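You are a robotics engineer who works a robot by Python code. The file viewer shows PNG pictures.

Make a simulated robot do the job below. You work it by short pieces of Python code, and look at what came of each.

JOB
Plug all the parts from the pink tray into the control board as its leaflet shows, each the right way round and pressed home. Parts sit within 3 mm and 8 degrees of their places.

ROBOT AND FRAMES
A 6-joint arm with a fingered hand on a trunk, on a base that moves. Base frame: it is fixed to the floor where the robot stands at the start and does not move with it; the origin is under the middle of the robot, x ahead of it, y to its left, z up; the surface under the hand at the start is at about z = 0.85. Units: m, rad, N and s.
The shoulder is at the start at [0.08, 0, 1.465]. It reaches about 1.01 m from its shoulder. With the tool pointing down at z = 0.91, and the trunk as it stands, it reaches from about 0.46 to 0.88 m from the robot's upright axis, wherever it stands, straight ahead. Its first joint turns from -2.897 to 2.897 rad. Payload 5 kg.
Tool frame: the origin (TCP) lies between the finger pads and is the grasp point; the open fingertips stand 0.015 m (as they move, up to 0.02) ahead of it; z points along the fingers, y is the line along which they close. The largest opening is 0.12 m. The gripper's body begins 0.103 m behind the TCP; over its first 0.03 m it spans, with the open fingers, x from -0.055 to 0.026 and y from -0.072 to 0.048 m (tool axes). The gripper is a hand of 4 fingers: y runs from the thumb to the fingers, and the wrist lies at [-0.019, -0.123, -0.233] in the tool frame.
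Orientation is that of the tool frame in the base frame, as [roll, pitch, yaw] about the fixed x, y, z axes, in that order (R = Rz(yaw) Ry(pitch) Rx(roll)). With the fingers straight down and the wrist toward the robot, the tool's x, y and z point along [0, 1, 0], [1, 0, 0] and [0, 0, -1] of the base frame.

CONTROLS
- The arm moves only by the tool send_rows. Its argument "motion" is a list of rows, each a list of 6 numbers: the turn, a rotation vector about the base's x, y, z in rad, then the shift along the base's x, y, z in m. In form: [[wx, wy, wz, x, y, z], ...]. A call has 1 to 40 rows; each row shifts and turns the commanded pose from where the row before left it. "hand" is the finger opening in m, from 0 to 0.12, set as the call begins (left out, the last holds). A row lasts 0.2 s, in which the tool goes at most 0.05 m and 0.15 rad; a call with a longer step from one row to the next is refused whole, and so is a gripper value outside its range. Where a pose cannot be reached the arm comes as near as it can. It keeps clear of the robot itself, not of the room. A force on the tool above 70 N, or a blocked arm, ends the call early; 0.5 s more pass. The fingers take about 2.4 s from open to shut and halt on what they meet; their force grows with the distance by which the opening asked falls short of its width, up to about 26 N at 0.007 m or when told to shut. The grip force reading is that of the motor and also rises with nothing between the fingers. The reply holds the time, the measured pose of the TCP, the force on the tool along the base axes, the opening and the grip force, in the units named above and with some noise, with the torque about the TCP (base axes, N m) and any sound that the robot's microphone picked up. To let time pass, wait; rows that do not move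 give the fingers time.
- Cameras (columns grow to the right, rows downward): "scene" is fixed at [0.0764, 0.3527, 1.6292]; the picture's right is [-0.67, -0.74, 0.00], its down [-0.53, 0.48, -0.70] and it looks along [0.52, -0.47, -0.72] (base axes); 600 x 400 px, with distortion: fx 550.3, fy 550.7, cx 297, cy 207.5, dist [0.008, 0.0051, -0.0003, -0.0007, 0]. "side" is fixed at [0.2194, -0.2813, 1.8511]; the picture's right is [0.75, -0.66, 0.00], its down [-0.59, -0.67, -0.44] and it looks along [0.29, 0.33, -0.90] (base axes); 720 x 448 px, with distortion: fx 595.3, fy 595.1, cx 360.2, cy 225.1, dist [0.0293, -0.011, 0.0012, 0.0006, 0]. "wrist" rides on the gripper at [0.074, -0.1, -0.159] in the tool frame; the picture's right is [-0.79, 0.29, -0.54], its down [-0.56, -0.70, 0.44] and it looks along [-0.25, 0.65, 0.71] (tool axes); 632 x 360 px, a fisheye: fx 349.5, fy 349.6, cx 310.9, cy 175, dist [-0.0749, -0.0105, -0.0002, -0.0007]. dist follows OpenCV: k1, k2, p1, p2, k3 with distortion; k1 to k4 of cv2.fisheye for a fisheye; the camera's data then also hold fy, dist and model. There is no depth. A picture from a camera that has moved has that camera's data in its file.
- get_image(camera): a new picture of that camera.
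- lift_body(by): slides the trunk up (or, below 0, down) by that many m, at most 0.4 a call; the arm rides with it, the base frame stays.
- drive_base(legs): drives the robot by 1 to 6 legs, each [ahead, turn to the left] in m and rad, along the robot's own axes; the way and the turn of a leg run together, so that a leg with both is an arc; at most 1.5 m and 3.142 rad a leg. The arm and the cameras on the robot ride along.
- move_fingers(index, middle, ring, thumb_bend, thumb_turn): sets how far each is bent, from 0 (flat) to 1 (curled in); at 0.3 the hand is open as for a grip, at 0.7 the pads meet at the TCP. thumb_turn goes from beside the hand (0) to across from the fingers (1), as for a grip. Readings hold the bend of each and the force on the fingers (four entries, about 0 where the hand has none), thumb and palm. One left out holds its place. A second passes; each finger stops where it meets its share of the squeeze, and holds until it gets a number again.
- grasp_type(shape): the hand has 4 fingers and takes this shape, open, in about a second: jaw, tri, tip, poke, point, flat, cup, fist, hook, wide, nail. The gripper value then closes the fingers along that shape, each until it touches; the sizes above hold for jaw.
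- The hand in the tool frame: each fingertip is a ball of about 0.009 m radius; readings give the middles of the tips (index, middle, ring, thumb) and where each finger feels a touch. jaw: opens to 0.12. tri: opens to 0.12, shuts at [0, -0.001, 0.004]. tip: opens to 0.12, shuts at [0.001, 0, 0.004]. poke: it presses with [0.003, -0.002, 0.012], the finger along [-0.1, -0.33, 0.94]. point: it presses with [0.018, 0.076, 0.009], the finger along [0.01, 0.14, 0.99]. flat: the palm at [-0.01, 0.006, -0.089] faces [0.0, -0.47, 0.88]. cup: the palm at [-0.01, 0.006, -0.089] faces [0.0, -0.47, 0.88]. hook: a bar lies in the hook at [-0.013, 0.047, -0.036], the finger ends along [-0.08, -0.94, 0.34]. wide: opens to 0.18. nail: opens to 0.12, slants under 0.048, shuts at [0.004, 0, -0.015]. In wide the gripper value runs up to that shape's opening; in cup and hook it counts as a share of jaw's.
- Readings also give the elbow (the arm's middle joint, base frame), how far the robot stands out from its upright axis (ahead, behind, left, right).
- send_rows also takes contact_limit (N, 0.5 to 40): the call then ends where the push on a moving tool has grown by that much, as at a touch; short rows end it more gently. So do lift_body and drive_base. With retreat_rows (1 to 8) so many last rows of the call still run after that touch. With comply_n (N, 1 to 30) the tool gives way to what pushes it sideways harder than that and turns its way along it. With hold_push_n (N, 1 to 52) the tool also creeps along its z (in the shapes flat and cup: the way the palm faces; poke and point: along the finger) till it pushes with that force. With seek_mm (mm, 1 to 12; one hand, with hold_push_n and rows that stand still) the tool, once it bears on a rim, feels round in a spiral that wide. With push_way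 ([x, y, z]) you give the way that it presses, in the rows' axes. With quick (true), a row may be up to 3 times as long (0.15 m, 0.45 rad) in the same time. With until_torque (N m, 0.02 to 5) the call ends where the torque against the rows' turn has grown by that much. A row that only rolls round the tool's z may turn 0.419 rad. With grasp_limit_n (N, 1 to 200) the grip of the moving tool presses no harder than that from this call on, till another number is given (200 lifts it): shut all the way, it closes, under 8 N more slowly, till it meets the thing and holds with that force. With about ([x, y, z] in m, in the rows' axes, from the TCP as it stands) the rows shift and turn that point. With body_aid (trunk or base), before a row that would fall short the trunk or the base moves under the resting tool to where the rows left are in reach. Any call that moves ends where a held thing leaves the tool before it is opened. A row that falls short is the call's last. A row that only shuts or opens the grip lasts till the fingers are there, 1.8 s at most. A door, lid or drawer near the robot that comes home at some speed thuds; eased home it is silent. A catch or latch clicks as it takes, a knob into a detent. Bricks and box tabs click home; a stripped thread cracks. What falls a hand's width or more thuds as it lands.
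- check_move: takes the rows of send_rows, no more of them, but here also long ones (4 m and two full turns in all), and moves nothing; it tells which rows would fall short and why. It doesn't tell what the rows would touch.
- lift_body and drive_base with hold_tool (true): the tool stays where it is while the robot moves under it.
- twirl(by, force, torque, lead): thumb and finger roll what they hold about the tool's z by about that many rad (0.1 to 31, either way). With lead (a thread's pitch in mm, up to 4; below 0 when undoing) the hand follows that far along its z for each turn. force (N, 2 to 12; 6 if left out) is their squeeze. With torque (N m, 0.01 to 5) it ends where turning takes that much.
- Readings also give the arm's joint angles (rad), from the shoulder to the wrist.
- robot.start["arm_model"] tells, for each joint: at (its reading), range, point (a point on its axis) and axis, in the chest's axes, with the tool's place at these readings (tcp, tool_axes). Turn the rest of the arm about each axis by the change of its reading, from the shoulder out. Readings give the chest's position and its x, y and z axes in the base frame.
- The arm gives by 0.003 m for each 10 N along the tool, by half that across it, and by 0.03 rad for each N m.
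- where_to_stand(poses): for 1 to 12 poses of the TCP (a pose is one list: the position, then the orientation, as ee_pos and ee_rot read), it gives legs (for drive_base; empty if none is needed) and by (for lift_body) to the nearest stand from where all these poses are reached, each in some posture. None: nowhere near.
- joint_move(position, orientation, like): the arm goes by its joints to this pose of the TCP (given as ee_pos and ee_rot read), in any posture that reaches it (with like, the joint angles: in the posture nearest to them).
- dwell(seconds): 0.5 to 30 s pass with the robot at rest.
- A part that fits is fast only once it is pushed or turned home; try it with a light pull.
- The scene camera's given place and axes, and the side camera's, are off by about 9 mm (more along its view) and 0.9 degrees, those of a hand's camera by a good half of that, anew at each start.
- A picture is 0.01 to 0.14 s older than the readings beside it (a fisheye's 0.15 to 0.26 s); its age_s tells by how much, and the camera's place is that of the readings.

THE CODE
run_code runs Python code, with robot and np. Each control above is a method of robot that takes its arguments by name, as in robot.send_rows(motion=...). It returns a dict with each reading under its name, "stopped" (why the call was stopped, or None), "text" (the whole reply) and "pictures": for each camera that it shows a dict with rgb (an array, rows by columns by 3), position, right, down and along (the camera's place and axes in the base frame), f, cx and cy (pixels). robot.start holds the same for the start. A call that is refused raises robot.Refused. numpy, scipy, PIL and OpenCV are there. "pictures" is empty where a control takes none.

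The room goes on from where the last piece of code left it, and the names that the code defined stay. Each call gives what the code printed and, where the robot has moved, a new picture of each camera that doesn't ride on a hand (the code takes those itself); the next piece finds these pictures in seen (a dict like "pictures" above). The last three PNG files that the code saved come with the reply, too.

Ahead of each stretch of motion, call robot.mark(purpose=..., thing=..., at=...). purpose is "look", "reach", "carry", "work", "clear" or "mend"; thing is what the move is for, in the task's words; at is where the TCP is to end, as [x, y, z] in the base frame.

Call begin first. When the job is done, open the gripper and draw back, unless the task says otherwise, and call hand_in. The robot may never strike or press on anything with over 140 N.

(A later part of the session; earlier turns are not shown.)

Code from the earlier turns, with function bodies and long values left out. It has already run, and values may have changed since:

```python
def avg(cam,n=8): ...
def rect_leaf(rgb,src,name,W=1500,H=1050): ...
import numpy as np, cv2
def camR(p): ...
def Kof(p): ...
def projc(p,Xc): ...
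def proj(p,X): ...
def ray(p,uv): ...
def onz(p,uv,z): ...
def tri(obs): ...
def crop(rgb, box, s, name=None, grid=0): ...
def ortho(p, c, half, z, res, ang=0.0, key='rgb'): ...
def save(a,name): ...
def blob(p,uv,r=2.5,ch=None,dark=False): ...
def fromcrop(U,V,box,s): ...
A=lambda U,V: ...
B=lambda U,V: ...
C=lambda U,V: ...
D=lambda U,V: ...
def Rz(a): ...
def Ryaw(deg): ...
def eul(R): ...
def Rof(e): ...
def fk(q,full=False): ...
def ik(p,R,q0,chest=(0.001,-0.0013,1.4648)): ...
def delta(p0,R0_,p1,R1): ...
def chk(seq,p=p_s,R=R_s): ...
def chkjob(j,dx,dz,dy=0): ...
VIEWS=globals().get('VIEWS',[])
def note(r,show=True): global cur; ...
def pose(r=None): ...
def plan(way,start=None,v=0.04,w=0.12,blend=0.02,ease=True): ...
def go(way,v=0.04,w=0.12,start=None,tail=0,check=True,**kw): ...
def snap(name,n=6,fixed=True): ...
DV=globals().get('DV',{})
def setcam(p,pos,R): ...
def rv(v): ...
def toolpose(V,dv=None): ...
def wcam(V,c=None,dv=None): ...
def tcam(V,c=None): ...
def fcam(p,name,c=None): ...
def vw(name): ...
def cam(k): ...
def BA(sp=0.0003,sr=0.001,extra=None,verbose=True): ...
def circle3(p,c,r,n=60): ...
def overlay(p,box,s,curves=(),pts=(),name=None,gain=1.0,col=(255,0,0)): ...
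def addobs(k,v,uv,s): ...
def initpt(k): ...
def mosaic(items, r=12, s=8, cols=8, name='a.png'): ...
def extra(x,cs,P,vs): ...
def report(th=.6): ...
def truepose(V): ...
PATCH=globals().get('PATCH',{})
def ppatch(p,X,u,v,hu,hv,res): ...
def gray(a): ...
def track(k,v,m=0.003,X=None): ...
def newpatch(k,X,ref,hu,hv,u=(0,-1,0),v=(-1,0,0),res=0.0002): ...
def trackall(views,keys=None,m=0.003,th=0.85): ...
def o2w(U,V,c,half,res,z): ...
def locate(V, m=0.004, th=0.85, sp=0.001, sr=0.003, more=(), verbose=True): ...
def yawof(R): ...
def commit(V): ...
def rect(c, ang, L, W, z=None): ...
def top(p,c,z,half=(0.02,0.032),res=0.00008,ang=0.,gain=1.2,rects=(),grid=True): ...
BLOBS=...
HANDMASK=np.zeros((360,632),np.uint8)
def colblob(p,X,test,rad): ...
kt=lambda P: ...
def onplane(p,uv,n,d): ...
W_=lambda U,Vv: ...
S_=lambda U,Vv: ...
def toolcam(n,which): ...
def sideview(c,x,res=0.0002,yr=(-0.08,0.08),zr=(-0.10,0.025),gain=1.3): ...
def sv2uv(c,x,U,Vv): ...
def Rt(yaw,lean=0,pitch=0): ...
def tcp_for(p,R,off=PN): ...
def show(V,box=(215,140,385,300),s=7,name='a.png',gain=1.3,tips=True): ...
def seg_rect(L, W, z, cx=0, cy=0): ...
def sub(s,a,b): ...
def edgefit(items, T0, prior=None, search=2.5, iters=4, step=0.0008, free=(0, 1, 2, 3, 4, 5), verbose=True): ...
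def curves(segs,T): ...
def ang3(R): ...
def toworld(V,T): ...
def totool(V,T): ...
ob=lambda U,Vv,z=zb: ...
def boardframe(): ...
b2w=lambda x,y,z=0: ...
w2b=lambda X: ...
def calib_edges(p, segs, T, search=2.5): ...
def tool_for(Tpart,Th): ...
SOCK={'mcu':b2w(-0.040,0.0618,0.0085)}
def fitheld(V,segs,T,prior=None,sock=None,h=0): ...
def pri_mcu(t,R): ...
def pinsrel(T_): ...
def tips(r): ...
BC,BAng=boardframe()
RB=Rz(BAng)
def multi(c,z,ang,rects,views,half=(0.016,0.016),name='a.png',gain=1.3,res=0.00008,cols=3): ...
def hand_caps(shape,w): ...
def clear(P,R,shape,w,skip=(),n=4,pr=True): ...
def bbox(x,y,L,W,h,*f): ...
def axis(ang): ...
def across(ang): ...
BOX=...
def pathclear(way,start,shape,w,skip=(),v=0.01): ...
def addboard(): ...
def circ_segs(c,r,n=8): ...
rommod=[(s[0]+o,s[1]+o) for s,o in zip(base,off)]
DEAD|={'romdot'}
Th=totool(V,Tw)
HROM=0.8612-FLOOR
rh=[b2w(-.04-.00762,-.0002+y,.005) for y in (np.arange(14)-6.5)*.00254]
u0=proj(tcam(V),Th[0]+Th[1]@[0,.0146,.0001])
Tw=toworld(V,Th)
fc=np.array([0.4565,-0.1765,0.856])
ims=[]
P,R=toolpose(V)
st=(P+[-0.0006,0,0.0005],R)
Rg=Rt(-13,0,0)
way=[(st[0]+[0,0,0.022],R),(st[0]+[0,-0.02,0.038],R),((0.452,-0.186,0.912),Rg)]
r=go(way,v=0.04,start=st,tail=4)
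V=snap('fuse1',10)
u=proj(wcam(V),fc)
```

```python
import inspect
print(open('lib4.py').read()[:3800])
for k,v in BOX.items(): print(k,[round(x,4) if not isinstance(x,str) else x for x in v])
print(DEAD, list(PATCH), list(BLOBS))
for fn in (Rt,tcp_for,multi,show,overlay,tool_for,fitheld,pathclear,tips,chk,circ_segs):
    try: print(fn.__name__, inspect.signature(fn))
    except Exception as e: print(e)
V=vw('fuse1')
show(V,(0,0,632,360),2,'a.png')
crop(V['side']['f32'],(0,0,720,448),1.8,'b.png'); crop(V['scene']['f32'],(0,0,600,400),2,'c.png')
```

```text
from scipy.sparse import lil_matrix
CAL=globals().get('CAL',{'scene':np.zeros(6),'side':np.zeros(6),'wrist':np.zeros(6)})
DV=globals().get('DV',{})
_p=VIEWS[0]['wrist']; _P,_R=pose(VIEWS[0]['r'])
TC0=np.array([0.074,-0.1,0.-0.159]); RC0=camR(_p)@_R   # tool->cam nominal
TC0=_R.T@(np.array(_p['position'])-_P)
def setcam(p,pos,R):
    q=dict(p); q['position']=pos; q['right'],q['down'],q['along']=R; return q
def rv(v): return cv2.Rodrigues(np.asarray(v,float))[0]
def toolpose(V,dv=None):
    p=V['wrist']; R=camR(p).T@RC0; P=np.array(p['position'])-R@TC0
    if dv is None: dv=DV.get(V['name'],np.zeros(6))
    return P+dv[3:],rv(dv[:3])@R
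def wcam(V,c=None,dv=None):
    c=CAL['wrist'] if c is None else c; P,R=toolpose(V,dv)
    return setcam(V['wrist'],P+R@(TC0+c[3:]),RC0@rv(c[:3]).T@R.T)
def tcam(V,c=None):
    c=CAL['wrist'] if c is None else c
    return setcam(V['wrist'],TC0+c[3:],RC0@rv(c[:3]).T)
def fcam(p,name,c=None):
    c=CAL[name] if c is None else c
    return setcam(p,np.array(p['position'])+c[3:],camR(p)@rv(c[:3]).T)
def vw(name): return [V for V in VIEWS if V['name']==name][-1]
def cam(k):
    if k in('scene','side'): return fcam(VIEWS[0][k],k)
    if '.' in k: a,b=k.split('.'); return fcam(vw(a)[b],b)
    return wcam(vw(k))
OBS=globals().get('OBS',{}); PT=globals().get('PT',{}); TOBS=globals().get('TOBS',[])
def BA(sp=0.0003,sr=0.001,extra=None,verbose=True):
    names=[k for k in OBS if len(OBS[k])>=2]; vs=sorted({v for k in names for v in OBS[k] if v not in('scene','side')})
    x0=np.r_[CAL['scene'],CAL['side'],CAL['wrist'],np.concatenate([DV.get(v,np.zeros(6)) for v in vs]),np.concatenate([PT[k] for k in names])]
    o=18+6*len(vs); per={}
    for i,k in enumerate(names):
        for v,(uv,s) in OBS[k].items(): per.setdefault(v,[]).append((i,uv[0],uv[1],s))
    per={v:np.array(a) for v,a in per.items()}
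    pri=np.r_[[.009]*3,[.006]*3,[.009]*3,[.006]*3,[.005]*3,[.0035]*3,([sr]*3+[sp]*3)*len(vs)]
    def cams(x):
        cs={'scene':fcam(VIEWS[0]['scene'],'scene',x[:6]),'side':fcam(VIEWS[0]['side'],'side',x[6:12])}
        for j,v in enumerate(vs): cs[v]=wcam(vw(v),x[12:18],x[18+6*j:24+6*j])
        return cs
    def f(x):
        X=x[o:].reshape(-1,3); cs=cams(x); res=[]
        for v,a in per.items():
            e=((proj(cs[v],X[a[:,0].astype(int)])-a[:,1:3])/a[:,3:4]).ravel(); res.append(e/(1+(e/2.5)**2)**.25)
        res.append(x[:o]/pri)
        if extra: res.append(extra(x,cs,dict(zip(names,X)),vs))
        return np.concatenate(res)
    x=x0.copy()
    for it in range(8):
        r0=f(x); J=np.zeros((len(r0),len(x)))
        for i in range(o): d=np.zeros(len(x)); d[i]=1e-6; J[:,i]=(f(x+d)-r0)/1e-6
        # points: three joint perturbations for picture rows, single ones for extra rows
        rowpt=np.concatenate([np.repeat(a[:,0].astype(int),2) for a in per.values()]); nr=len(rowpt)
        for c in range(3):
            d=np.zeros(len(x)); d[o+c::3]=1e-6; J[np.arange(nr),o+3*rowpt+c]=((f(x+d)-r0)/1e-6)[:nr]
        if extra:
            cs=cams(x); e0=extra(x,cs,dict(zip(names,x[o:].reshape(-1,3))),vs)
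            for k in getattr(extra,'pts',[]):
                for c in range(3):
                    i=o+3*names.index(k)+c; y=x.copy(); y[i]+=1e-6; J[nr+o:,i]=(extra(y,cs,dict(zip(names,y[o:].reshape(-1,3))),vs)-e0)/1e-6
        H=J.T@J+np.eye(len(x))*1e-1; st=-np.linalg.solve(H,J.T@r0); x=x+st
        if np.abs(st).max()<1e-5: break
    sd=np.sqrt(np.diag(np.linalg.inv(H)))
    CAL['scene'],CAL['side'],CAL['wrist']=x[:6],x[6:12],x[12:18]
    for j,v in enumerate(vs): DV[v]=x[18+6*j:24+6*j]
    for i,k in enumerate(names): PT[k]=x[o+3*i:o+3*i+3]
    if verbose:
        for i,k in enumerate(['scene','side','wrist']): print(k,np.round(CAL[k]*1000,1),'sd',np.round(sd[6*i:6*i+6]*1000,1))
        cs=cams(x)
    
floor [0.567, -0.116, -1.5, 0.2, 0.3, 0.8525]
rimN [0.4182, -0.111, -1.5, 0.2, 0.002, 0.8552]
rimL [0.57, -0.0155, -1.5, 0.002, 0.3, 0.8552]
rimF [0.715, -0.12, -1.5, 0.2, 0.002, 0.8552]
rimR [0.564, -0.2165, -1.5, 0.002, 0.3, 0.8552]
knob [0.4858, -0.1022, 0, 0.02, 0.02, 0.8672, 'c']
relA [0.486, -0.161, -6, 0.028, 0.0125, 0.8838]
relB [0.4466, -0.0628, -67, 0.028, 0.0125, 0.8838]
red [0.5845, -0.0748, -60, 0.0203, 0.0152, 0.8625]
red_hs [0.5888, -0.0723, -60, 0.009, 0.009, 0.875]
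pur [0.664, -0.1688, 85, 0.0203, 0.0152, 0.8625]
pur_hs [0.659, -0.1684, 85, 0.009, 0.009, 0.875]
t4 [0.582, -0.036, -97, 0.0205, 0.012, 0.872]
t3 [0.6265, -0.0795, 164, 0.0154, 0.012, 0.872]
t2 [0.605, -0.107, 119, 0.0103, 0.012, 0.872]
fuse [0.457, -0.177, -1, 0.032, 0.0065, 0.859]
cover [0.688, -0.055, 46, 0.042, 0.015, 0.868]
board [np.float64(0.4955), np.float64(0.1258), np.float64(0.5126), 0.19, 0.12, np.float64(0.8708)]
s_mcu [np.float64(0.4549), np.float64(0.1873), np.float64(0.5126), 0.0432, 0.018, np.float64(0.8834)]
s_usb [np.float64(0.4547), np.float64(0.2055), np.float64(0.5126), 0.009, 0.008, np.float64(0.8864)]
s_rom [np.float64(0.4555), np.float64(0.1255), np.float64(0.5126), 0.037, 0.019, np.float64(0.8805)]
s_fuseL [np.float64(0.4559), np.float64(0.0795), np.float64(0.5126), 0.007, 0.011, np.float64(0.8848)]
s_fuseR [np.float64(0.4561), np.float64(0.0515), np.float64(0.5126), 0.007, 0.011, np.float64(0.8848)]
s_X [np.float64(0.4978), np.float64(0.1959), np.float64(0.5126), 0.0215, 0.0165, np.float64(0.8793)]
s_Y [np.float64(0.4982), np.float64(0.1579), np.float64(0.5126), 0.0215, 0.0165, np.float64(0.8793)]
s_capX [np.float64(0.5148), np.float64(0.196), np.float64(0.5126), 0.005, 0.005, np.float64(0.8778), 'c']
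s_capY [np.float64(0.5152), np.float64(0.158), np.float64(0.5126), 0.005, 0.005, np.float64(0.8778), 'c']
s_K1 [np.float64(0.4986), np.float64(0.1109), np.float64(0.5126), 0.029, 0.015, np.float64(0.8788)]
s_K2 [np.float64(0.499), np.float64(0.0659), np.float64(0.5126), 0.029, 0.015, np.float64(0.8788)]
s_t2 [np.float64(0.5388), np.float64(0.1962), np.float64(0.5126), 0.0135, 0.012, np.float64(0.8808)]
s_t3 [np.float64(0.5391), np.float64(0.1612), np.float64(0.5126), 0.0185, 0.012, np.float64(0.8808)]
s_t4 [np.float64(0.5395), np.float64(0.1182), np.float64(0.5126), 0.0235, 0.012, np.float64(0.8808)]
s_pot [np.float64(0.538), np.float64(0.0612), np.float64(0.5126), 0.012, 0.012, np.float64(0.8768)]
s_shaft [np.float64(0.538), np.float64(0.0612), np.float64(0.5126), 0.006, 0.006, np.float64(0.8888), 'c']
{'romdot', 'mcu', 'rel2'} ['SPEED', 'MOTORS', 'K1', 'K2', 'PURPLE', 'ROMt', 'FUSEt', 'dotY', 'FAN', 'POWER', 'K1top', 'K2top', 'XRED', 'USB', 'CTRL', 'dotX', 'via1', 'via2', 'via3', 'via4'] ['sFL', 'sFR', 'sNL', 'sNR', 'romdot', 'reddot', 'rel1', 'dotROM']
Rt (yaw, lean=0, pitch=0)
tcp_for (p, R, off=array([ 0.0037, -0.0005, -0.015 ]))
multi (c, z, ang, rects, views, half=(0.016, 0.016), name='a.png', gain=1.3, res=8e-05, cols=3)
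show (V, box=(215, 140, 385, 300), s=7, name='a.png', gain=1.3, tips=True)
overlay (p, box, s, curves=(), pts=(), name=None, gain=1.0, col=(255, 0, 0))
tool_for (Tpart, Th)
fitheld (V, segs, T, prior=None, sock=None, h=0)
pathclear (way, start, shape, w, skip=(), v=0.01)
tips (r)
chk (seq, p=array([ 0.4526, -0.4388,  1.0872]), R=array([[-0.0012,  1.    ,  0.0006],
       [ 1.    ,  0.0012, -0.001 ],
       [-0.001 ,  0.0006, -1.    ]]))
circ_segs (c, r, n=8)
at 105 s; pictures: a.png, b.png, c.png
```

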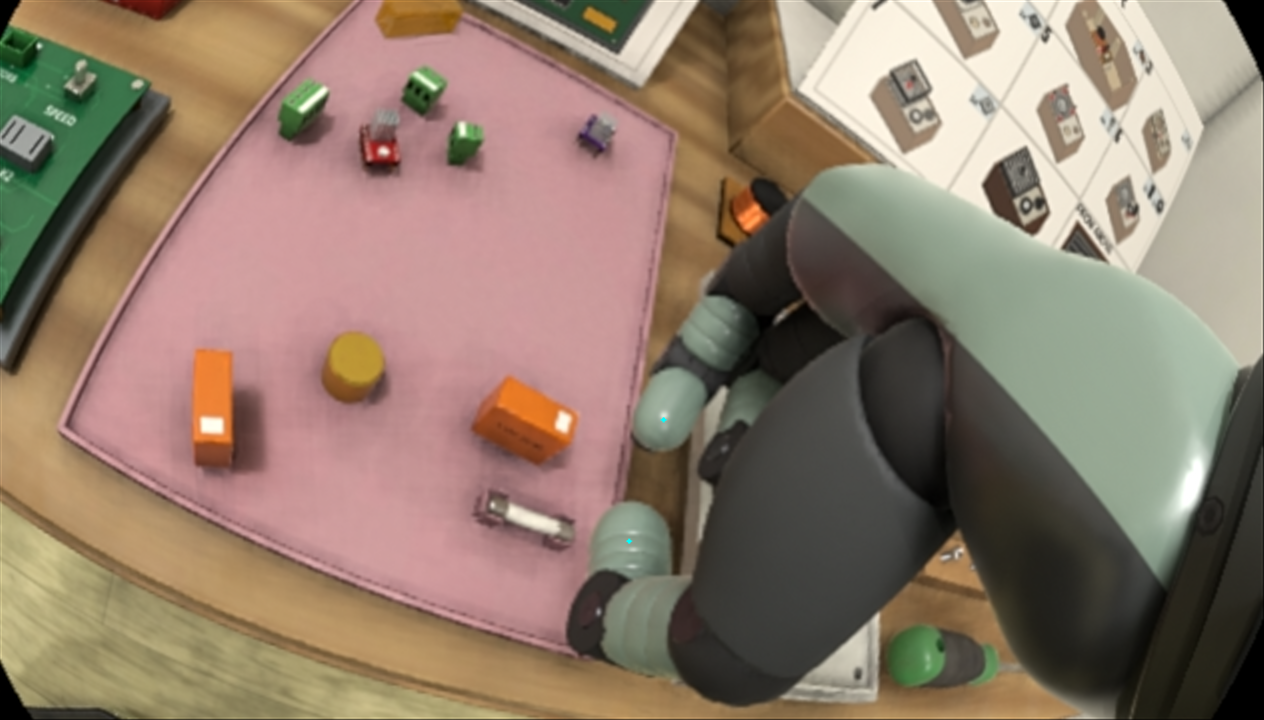

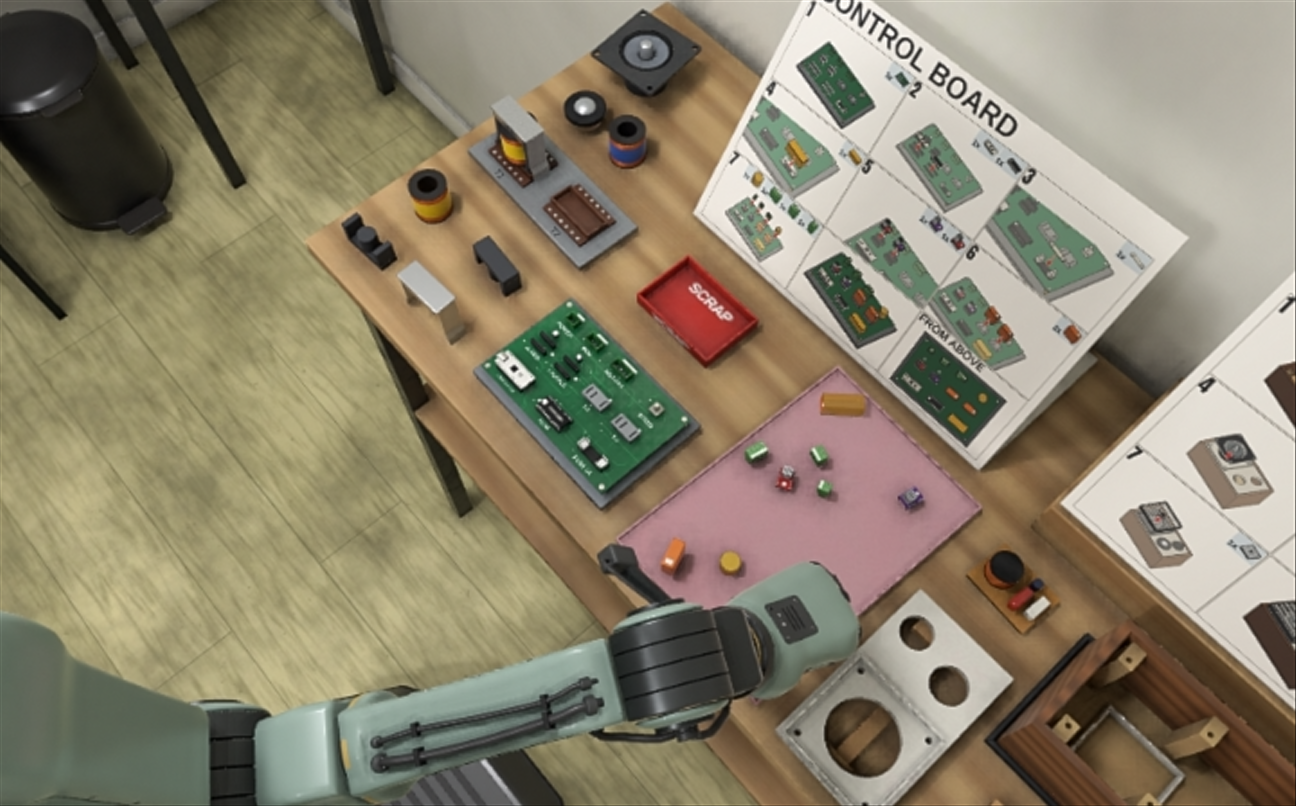

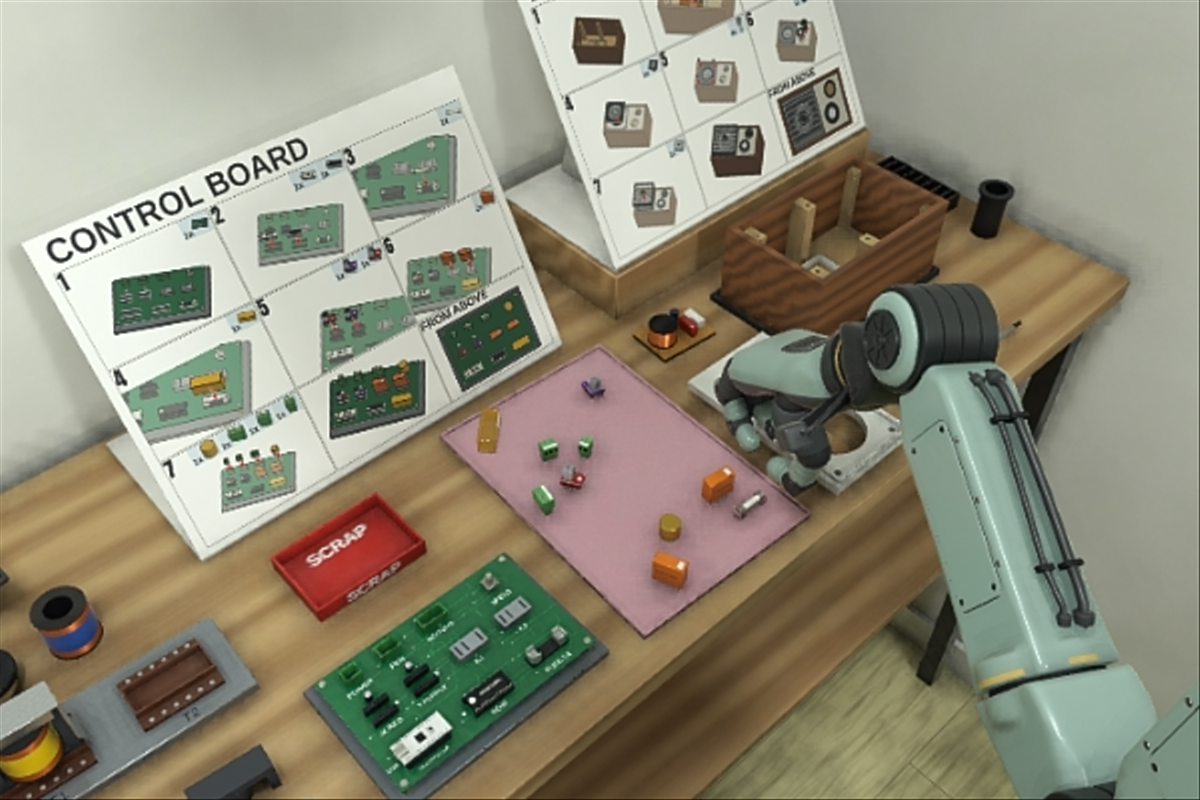

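```python
print([V['name'] for V in VIEWS])
X=np.array([0.4565,-0.1765,0.860])
good=[]
for V in VIEWS:
    p=wcam(V); u=proj(p,X); d=np.linalg.norm(X-p['position'])
    if 20<u[0]<612 and 20<u[1]<340 and not HANDMASK[int(u[1]),int(u[0])] and np.dot(X-p['position'],p['along'])>0: print(V['name'],np.round(u),round(d,3),np.round((X-p['position'])/d,2), V['name'] in DV); good.append(V['name'])
V=vw('fuse1'); V['wrist']=avg('wrist',16)
crop(V['wrist']['f32']*1.2,(228,232,298,286),16,'a.png')
```

```text
['start', 'back', 'in1', 'in2', 'in2b', 'mcu_pre', 'mcu_grip', 'mcu_up', 'mcu_pre2', 'mcu_t2', 'mcu_t3', 'mcu_t4', 'mcu_t5', 'nail29', 'mcu_n1', 'mcu_n2', 'mcu_n3', 'mcu_n4', 'b1', 'b2', 'b3', 'b4', 'b5', 'b6', 'b7', 'b8', 'b9', 'b10', 'b11', 'b12', 'b13', 'b14', 'b15', 'rom1', 'rom2', 'rom3', 'rom4', 'rom5', 'rom6', 'rom7', 'fuse1']
start [ 39. 172.] 0.444 [ 0.23  0.42 -0.87] True
back [ 60. 145.] 0.457 [ 0.33  0.41 -0.85] True
in1 [234. 280.] 0.351 [ 0.32 -0.24 -0.92] True
fuse1 [264. 260.] 0.242 [ 0.34 -0.35 -0.87] True
at 105 s; pictures: a.png
```

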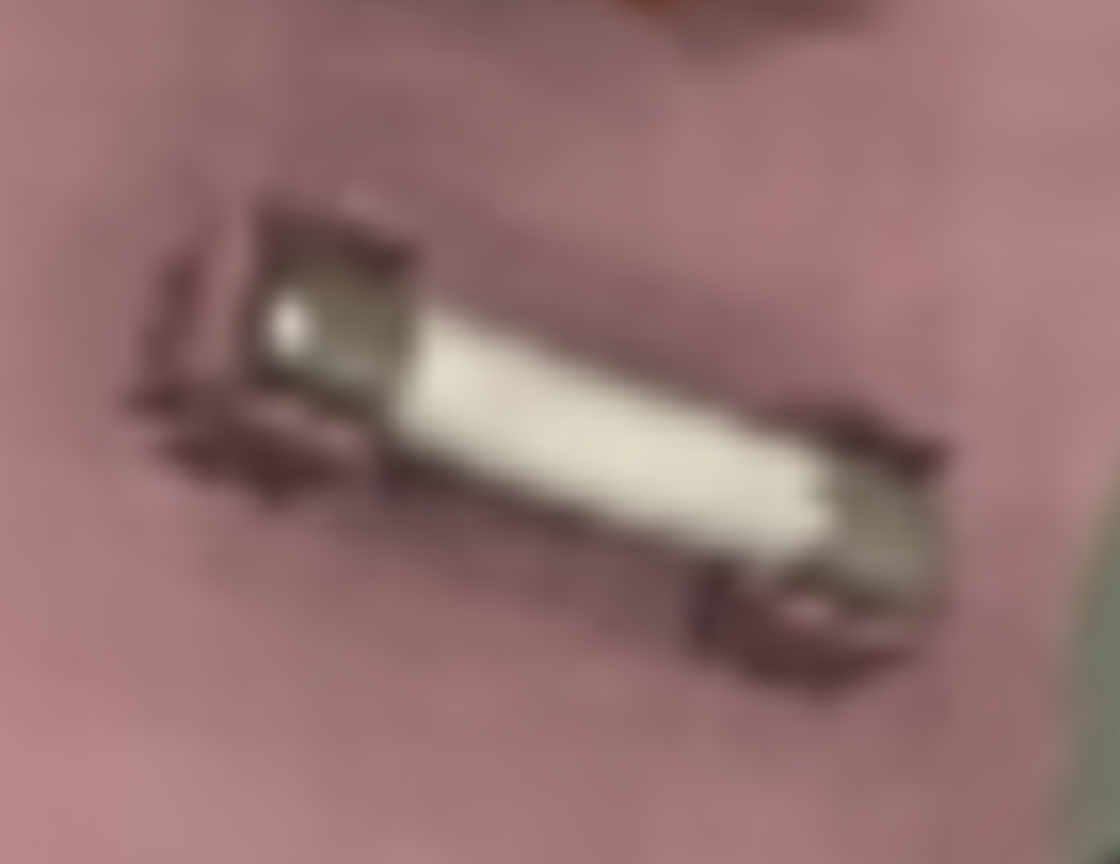

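```python
def whiteblob(p,X,half=0.02,thr=None):
    u=proj(p,X); L=np.linalg.norm(X-p['position']); n=int(half/L*p['f'])+1
    x0,y0=int(round(u[0])),int(round(u[1])); im=p['f32'][y0-n:y0+n+1,x0-n:x0+n+1]
    g=im[...,1]; bg=np.median(g); w=np.clip(g-bg-0.35*(g.max()-bg),0,None)
    nl,lab=cv2.connectedComponents((w>0).astype(np.uint8)); j=max(range(1,nl),key=lambda j:w[lab==j].sum()); w=w*(lab==j)
    Y,Xx=np.mgrid[y0-n:y0+n+1,x0-n:x0+n+1]
    return np.array([(w*Xx).sum(),(w*Y).sum()])/w.sum()
X=np.array([0.4565,-0.1765,0.860]); ob=[]; ims=[]
for k in ['fuse1','in1','start','back','scene','side','fuse1.scene','b15.scene','b15.side']:
    p=cam(k); u=whiteblob(p,X,0.014); ob.append((p,u)); print(k,np.round(u,1),onz(p,u,0.860))
    L=np.linalg.norm(X-p['position']); h=0.028/L*p['f']; ims.append(cv2.resize(crop(p['f32']*1.2,(u[0]-h,u[1]-h,u[0]+h,u[1]+h),400/(2*h)),(400,400)))
print(tri(ob[:6]))
save(np.vstack([np.hstack(ims[i:i+3]) for i in (0,3,6)]),'a.png')
```

```text
fuse1 [266.  259.6] [ 0.4573 -0.1777  0.86  ]
in1 [235.2 279.5] [ 0.457  -0.1773  0.86  ]
start [ 37.9 170.8] [ 0.4567 -0.1749  0.86  ]
back [ 59.  144.8] [ 0.4562 -0.175   0.86  ]
scene [375.4 250.6] [ 0.4574 -0.1786  0.86  ]
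side [423.8 356.9] [ 0.4567 -0.177   0.86  ]
fuse1.scene [375.6 250.5] [ 0.4573 -0.179   0.86  ]
b15.scene [375.6 250.5] [ 0.4574 -0.179   0.86  ]
b15.side [423.8 356.9] [ 0.4567 -0.1771  0.86  ]
(array([ 0.4558, -0.1766,  0.863 ]), [array([0.05, 0.47]), array([0.02, 0.17]), array([0.11, 0.16]), array([ 0.45, -0.36]), array([0.06, 0.  ]), array([-0.4 , -0.27])])
at 105 s; pictures: a.png
```

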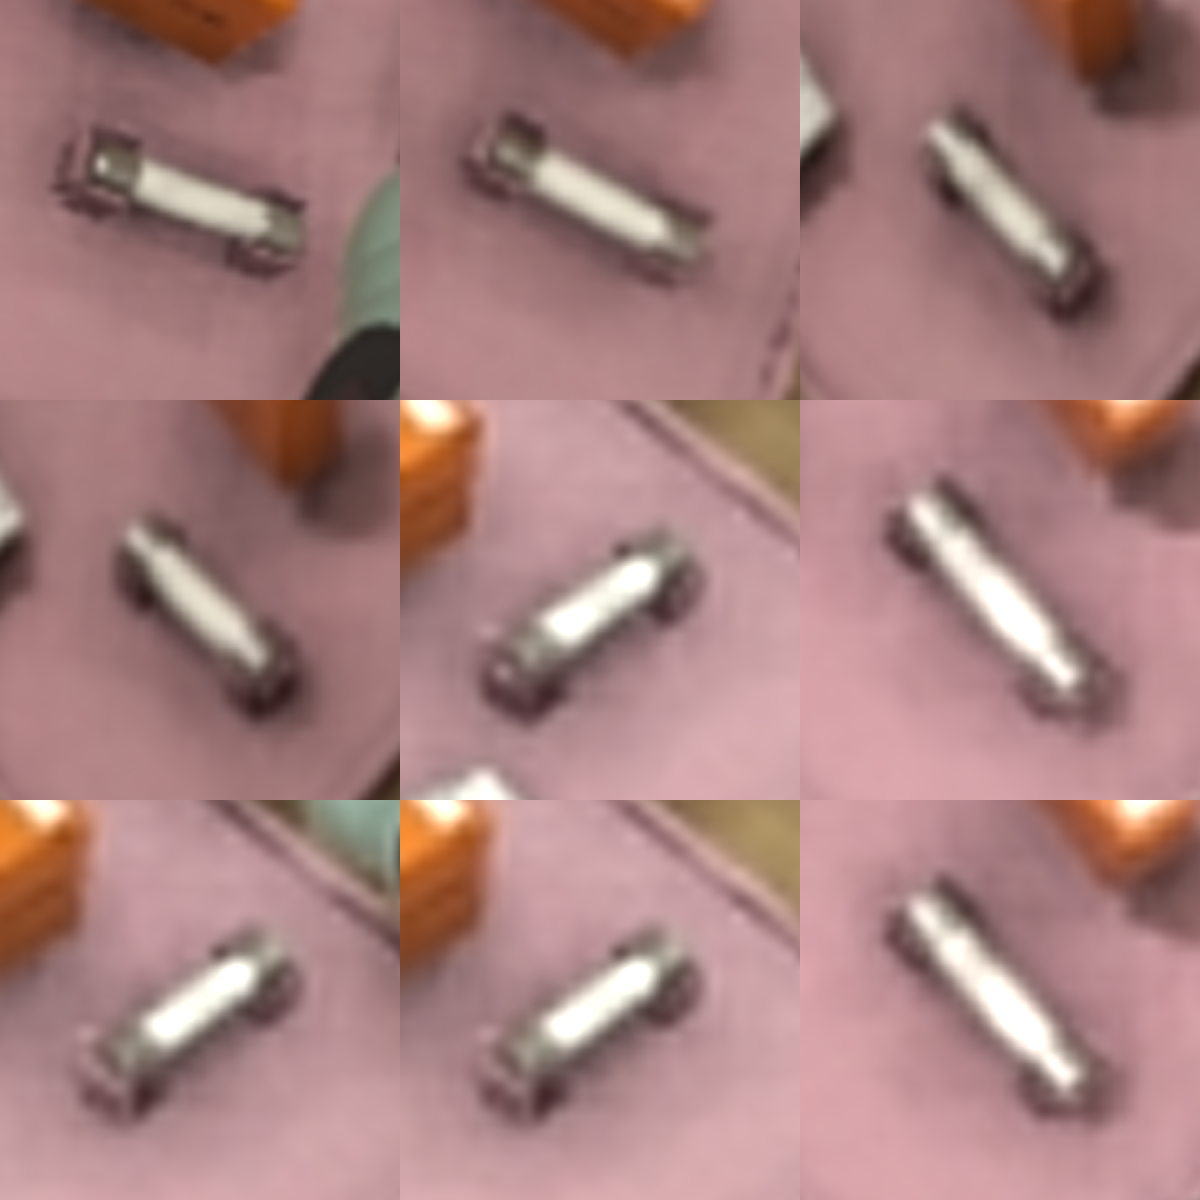

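```python
print(cur.keys())
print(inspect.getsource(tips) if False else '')
for V in VIEWS[13:]:
    r=V['r']; P,R=pose(r)
    print(V['name'],r['opening'],r['grip_force'],np.round(tips(r)[[0,3]]*1000,1).tolist(),np.round(toolpose(V)[0],4))
print(cur['text'])
ims=[]
for n in ['nail29','rom2','rom3','rom5','b9','b11','b12','b13','b14']:
    V=vw(n); ims.append(crop(V['wrist']['f32']*1.3,(275,185,375,285),4))
save(np.vstack([np.hstack(ims[i:i+3]) for i in (0,3,6)]),'a.png')
```

```text
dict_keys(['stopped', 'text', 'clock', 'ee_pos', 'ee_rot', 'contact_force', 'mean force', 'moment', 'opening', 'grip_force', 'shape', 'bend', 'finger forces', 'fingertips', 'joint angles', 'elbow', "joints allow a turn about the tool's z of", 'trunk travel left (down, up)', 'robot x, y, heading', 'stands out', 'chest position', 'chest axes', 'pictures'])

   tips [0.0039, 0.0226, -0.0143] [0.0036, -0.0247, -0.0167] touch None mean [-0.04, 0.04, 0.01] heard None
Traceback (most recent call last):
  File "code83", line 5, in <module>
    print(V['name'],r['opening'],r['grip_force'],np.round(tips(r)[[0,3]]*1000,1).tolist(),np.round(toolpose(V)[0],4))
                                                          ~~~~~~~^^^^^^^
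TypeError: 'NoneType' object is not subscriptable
at 105 s; pictures: none, as the robot has not moved
```

```python
for V in VIEWS[13:]:
    r=V['r']; P,R=pose(r); ft=(np.array(r['fingertips'])-P)@R
    print(V['name'],r['opening'],r['grip_force'],np.round(ft[[0,3]]*1000,1).tolist(),np.round(toolpose(V)[0],4),r['bend'])
print(cur['text'])
ims=[]
for n in ['nail29','rom2','rom3','rom5','b9','b11','b12','b13','b14']:
    V=vw(n); ims.append(crop(V['wrist']['f32']*1.3,(275,185,375,285),4))
save(np.vstack([np.hstack(ims[i:i+3]) for i in (0,3,6)]),'a.png')
```

```text
nail29 0.0288 0.0 [[150.4, -437.7, 920.3], [103.1, -439.2, 922.6]] [ 0.4476 -0.1198  0.9027] [0.71, 0.93, 0.95, 0.48, 1.0]
mcu_n1 0.0266 0.1 [[266.1, -447.0, 835.8], [221.7, -448.1, 843.8]] [ 0.4483 -0.1282  0.8486] [0.72, 0.93, 0.95, 0.48, 1.0]
mcu_n2 0.0154 4.5 [[258.1, -446.1, 836.3], [224.0, -447.3, 844.1]] [ 0.4488 -0.1275  0.8487] [0.73, 0.95, 0.96, 0.48, 1.0]
mcu_n3 0.0126 5.3 [[258.3, -445.6, 839.3], [225.1, -446.0, 846.8]] [ 0.4474 -0.128   0.853 ] [0.74, 0.99, 1.0, 0.48, 1.0]
mcu_n4 0.0126 5.1 [[258.3, -445.6, 839.2], [225.1, -446.0, 846.7]] [ 0.4474 -0.128   0.853 ] [0.74, 0.99, 1.0, 0.48, 1.0]
b1 0.0106 3.6 [[18.2, -448.1, 924.8], [-12.8, -447.1, 930.7]] [0.4561 0.0953 0.9036] [0.74, 0.98, 1.0, 0.48, 1.0]
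b2 0.0106 2.7 [[-134.0, -347.7, 952.1], [-165.4, -347.4, 955.1]] [0.4559 0.176  0.8868] [0.74, 0.98, 0.99, 0.48, 1.0]
b3 0.0108 2.6 [[-155.1, -329.7, 948.9], [-185.2, -330.3, 950.5]] [0.4567 0.178  0.8791] [0.74, 0.98, 0.99, 0.48, 1.0]
b4 0.0108 3.3 [[-152.7, -329.1, 948.6], [-183.4, -330.1, 950.9]] [0.4561 0.1762 0.8781] [0.74, 0.97, 0.99, 0.48, 1.0]
b5 0.0104 4.8 [[-156.1, -329.4, 947.2], [-187.5, -330.5, 950.0]] [0.4567 0.1791 0.8773] [0.74, 0.99, 1.0, 0.48, 1.0]
b6 0.0109 5.2 [[-155.9, -333.4, 944.2], [-186.9, -331.7, 945.4]] [0.457  0.1787 0.8753] [0.74, 0.99, 1.0, 0.48, 1.0]
b7 0.0109 4.9 [[-155.4, -333.2, 944.1], [-186.4, -331.5, 945.4]] [0.4567 0.1783 0.8754] [0.74, 0.99, 1.0, 0.48, 1.0]
b8 0.0108 5.0 [[-155.9, -332.6, 945.4], [-186.8, -330.8, 946.6]] [0.4567 0.1779 0.8756] [0.74, 0.99, 1.0, 0.48, 1.0]
b9 0.0104 4.6 [[-153.5, -329.6, 946.2], [-185.5, -329.6, 949.8]] [0.4559 0.1774 0.8772] [0.74, 0.99, 1.0, 0.48, 1.0]
b10 0.0216 0.0 [[-148.6, -331.0, 947.2], [-189.7, -329.7, 951.6]] [0.4569 0.178  0.8782] [0.72, 0.93, 0.95, 0.48, 1.0]
b11 0.0 5.4 [[-185.0, -483.9, 886.6], [-199.7, -486.0, 888.3]] [0.4569 0.191  0.8854] [0.76, 1.0, 1.0, 0.52, 1.0]
b12 0.0 4.9 [[-189.1, -487.9, 882.1], [-203.3, -490.2, 882.5]] [0.4576 0.1909 0.8842] [0.76, 1.0, 1.0, 0.52, 1.0]
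b13 0.0 4.8 [[-194.3, -492.0, 878.3], [-207.9, -494.7, 878.7]] [0.4581 0.1909 0.8832] [0.77, 1.0, 1.0, 0.52, 1.0]
b14 0.0 5.2 [[-194.0, -492.6, 869.1], [-209.4, -494.6, 870.8]] [0.4574 0.1896 0.8752] [0.76, 1.0, 1.0, 0.51, 1.0]
b15 0.0248 0.0 [[-136.2, -446.0, 934.4], [-181.7, -444.1, 935.8]] [0.463  0.1339 0.9138] [0.72, 0.93, 0.95, 0.48, 1.0]
rom1 0.021 0.0 [[-123.1, -504.0, 900.5], [-161.1, -485.4, 903.1]] [ 0.538  -0.1138  0.8648] [0.72, 0.93, 0.95, 0.48, 1.0]
rom2 0.021 0.0 [[-123.4, -501.4, 889.9], [-160.8, -482.7, 891.6]] [ 0.5365 -0.1106  0.8527] [0.72, 0.93, 0.95, 0.48, 1.0]
rom3 0.0088 6.2 [[-135.4, -483.8, 896.6], [-161.8, -472.3, 897.6]] [ 0.5365 -0.1109  0.8529] [0.74, 0.99, 1.0, 0.48, 1.0]
rom4 0.0088 6.2 [[-136.9, -473.8, 912.4], [-163.3, -462.3, 913.3]] [ 0.5369 -0.1104  0.8652] [0.74, 1.0, 1.0, 0.48, 1.0]
rom5 0.0088 5.8 [[-139.4, -397.4, 917.8], [-168.2, -397.3, 919.6]] [0.4572 0.1229 0.8791] [0.74, 1.0, 1.0, 0.48, 1.0]
rom6 0.0088 6.3 [[-140.4, -398.3, 910.3], [-169.5, -398.3, 912.8]] [0.4577 0.1231 0.8715] [0.74, 1.0, 1.0, 0.48, 1.0]
rom7 0.0097 14.8 [[-140.5, -407.1, 905.0], [-170.7, -407.8, 907.5]] [0.458  0.1226 0.8708] [0.74, 1.0, 1.0, 0.48, 1.0]
fuse1 0.0205 0.0 [[105.5, -474.7, 929.5], [65.5, -467.0, 930.8]] [ 0.4536 -0.1854  0.9095] [0.72, 0.93, 0.95, 0.48, 1.0]
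clock: 104.7
ee_pos: [0.4553, -0.1852, 0.9097]
ee_rot: [-3.13, 0.005, 1.349]
contact_force: [0.1, -0.1, 0.1]
mean force: [-0.32, -0.05, -0.04]
moment: [-0.02, -0.01, 0.04]
opening: 0.0205
grip_force: 0.0
shape: nail
bend: [0.72, 0.93, 0.95, 0.48, 1.0]
finger forces: [0.1, 0.1, 0.1, 0.0, 0.1, 0.0]
fingertips: [[0.0039, 0.02, -0.0148], [-0.0121, -0.0047, -0.0557], [-0.0331, -0.0089, -0.0648], [0.0026, -0.0207, -0.0159]]
joint angles: [0.534, -0.052, 0.0, 1.998, 0.185, -1.337, -0.3]
elbow: [0.0492, -0.0092, 1.0551]
joints allow a turn about the tool's z of: [1.745, -1.396]
trunk travel left (down, up): [-0.744, 0.096]
robot x, y, heading: [-0.0457, -0.001, -0.002]
stands out: [0.574, 0.296, 0.338, 0.338]
chest position: [-0.0466, 0.0001, 1.4651]
chest axes: [[1.0, 0.0001, 0.0], [-0.0001, 1.0, 0.0], [0.0, 0.0, 1.0]]
at 105 s; pictures: a.png
```

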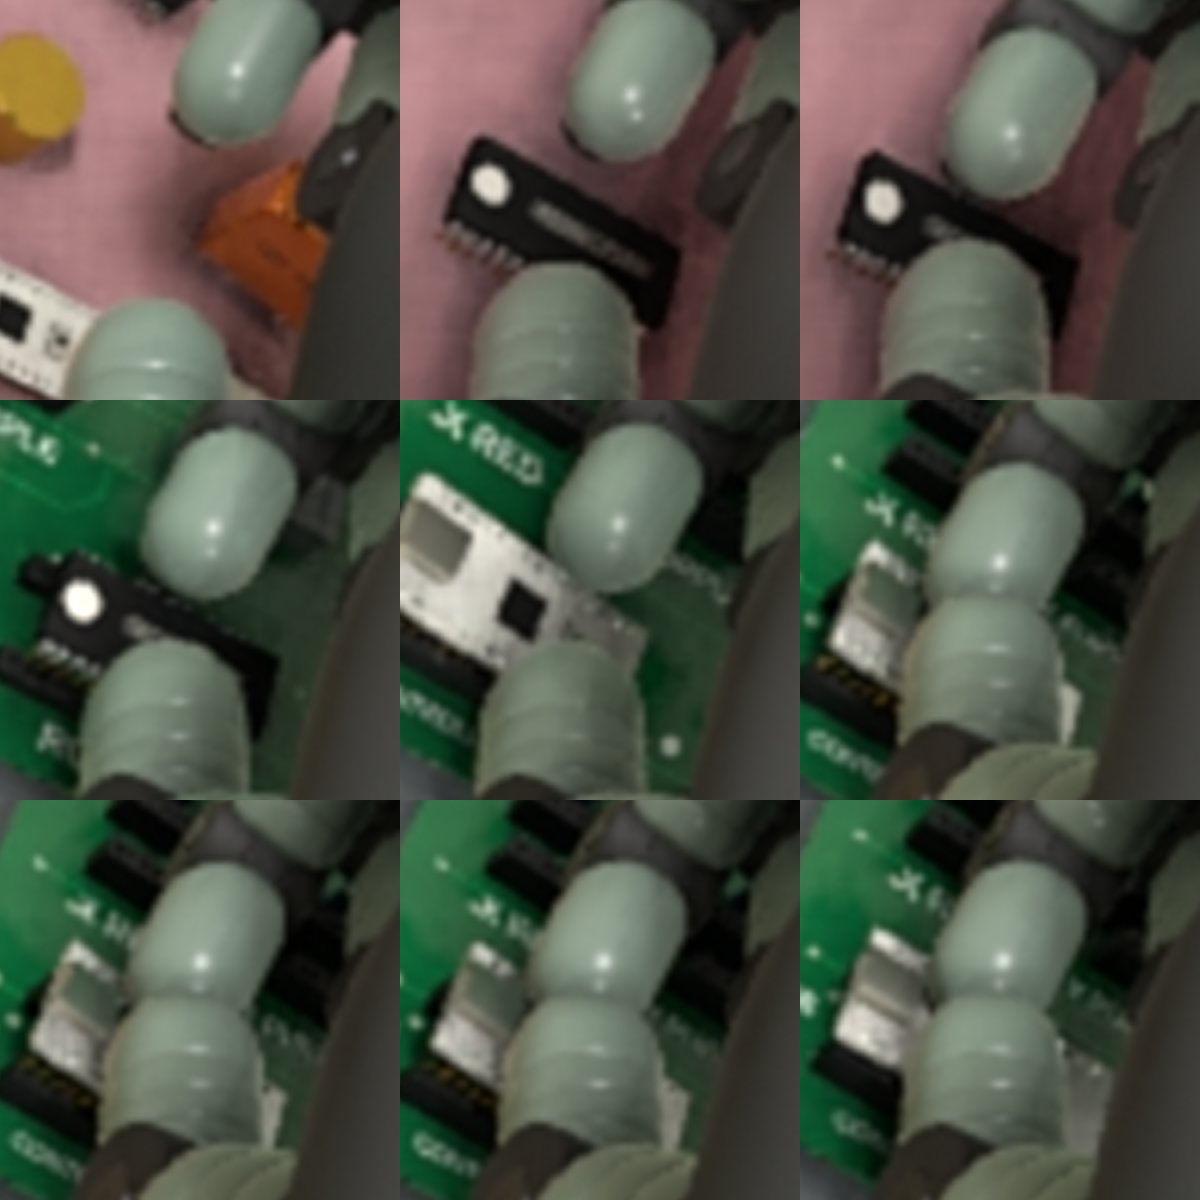

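```python
V=vw('fuse1'); locate(V)
views=['fuse1','in1','nail29','start','fuse1.scene','side']
multi((0.486,-0.161),0.8838,-6,[(0.028,0.0125)],views,half=(0.016,0.022),name='a.png',res=0.0001)
multi((0.4558,-0.1766),0.862,-1,[(0.032,0.0064),(0.019,0.0064)],['fuse1','in1','back','start','fuse1.scene','side'],half=(0.016,0.022),name='b.png',res=0.0001)
```

```text
fuse1 marks 4 / 4 rms 0.07 pos [ 0.4536 -0.1854  0.9095] yaw -12.57 | vis-ee [-1.7 -0.2 -0.2] [-0.5  0.4  2.5] | vis-cam [-0.4  0.5 -1.7  0.9  1.2 -0.3]
at 105 s; pictures: a.png, b.png
```

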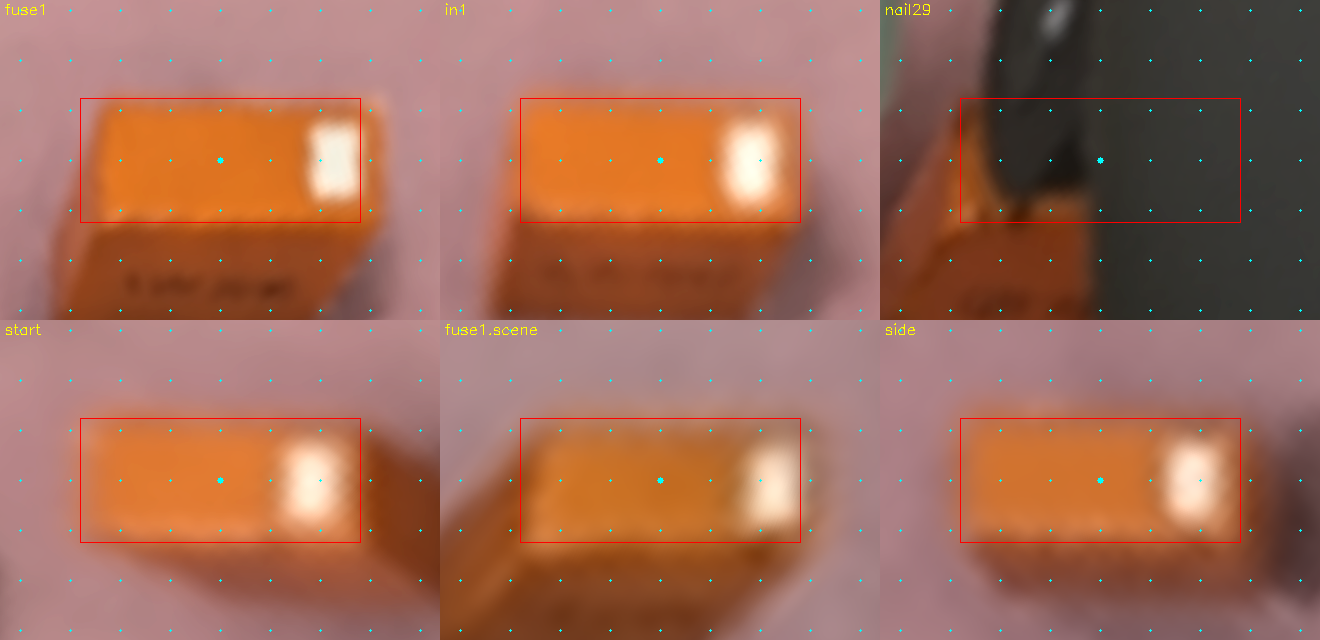

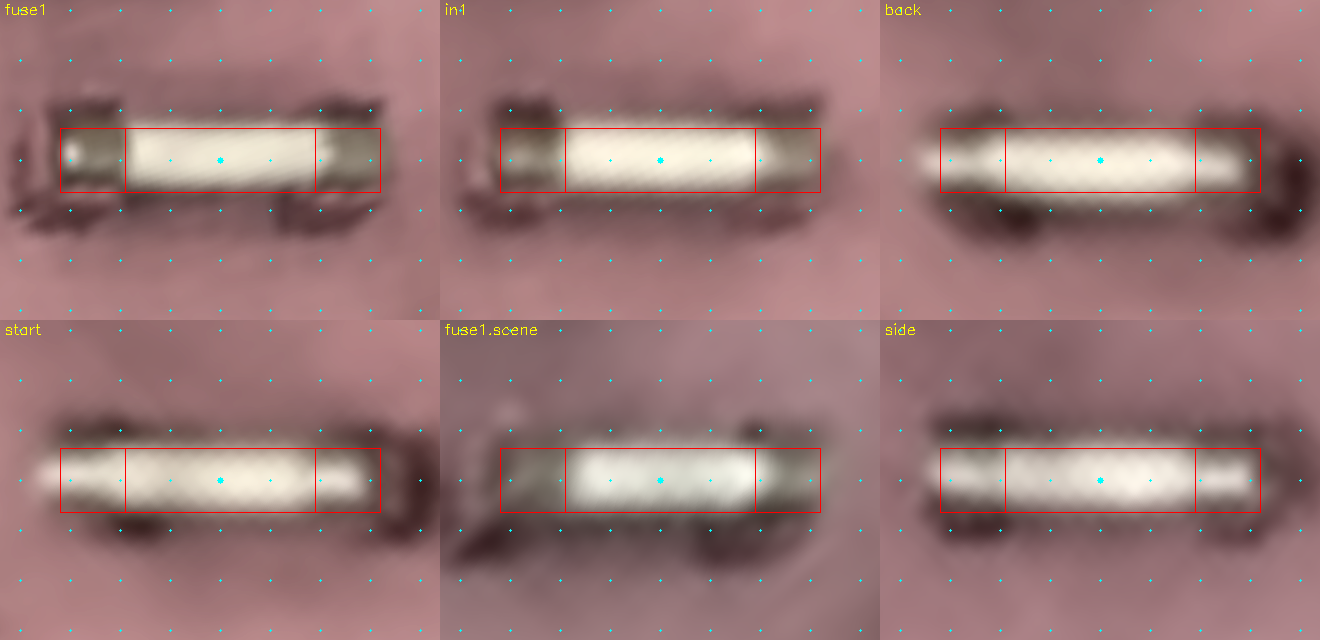

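```python
BOX['relA']=(0.4858,-0.1634,-6,0.028,0.0125,0.8838)
FU=np.array([0.4559,-0.1767,0.862])
BOX['fuse']=(FU[0],FU[1],-1,0.038,0.012,0.8652)
print([k for k in BOX])
if not any(k.startswith('spk') or k.startswith('plate') for k in BOX): BOX['plate']=(0.48,-0.33,-1.5,0.19,0.16,0.873)
R=Rt(-2)
for y in (-0.1895,-0.1905,-0.1915):
    for zb in (0.88,0.866):
        P=tcp_for(np.array([FU[0],y,zb]),R); print(y,zb,np.round(P,4),end=' '); clear(P,R,'nail',0.0205,n=5)
P=tcp_for(np.array([FU[0],-0.1745,0.866]),R); clear(P,R,'nail',0.0205,n=5)
# look at the relay's underside and at the socket
ims=[]
for k,X in [('fuse1',(0.486,-0.163,0.865)),('fuse1.scene',(0.486,-0.163,0.865)),('fuse1.scene',(0.4466,-0.0628,0.865)),('fuse1',(0.4466,-0.0628,0.865)),('b1',b2w(0.0032,-0.0602,0.008)),('b15',b2w(0.0032,-0.0602,0.008))]:
    p=cam(k); X=np.array(X); u=proj(p,X); L=np.linalg.norm(X-p['position']); h=0.03/L*p['f']; ims.append(cv2.resize(crop(p['f32']*1.4,(u[0]-h,u[1]-h,u[0]+h,u[1]+h),420/(2*h)),(420,420)))
save(np.vstack([np.hstack(ims[i:i+3]) for i in (0,3)]),'a.png')
```

```text
['floor', 'rimN', 'rimL', 'rimF', 'rimR', 'knob', 'relA', 'relB', 'red', 'red_hs', 'pur', 'pur_hs', 't4', 't3', 't2', 'fuse', 'cover', 'board', 's_mcu', 's_usb', 's_rom', 's_fuseL', 's_fuseR', 's_X', 's_Y', 's_capX', 's_capY', 's_K1', 's_K2', 's_t2', 's_t3', 's_t4', 's_pot', 's_shaft']
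-0.1895 0.88 [ 0.4563 -0.1932  0.865 ] [(3.6, 'relA', 'index'), (8.9, 'fuse', 'tnail'), (17.8, 'floor', 'inail'), (18.4, 'rimN', 'thumb'), (24.1, 'rimR', 'inail')]
-0.1895 0.866 [ 0.4563 -0.1932  0.851 ] [(2.9, 'fuse', 'thumb'), (3.6, 'relA', 'index'), (3.8, 'floor', 'inail'), (4.5, 'rimN', 'thumb'), (11.2, 'plate', 'ring')]
-0.1905 0.88 [ 0.4563 -0.1942  0.865 ] [(4.6, 'relA', 'index'), (8.9, 'fuse', 'tnail'), (17.8, 'floor', 'inail'), (18.4, 'rimN', 'thumb'), (23.3, 'rimR', 'inail')]
-0.1905 0.866 [ 0.4563 -0.1942  0.851 ] [(2.9, 'fuse', 'thumb'), (3.8, 'floor', 'inail'), (4.6, 'relA', 'index'), (4.6, 'rimN', 'thumb'), (10.9, 'plate', 'ring')]
-0.1915 0.88 [ 0.4563 -0.1952  0.865 ] [(5.6, 'relA', 'index'), (8.9, 'fuse', 'tnail'), (17.8, 'floor', 'inail'), (18.4, 'rimN', 'thumb'), (22.6, 'rimR', 'inail')]
-0.1915 0.866 [ 0.4563 -0.1952  0.851 ] [(2.9, 'fuse', 'thumb'), (3.8, 'floor', 'inail'), (4.6, 'rimN', 'thumb'), (5.6, 'relA', 'index'), (10.6, 'plate', 'ring')]
[(-11.2, 'relA', 'index'), (3.2, 'fuse', 'thumb'), (3.8, 'floor', 'inail'), (4.5, 'rimN', 'thumb'), (19.9, 'plate', 'ring')]
at 105 s; pictures: a.png
```

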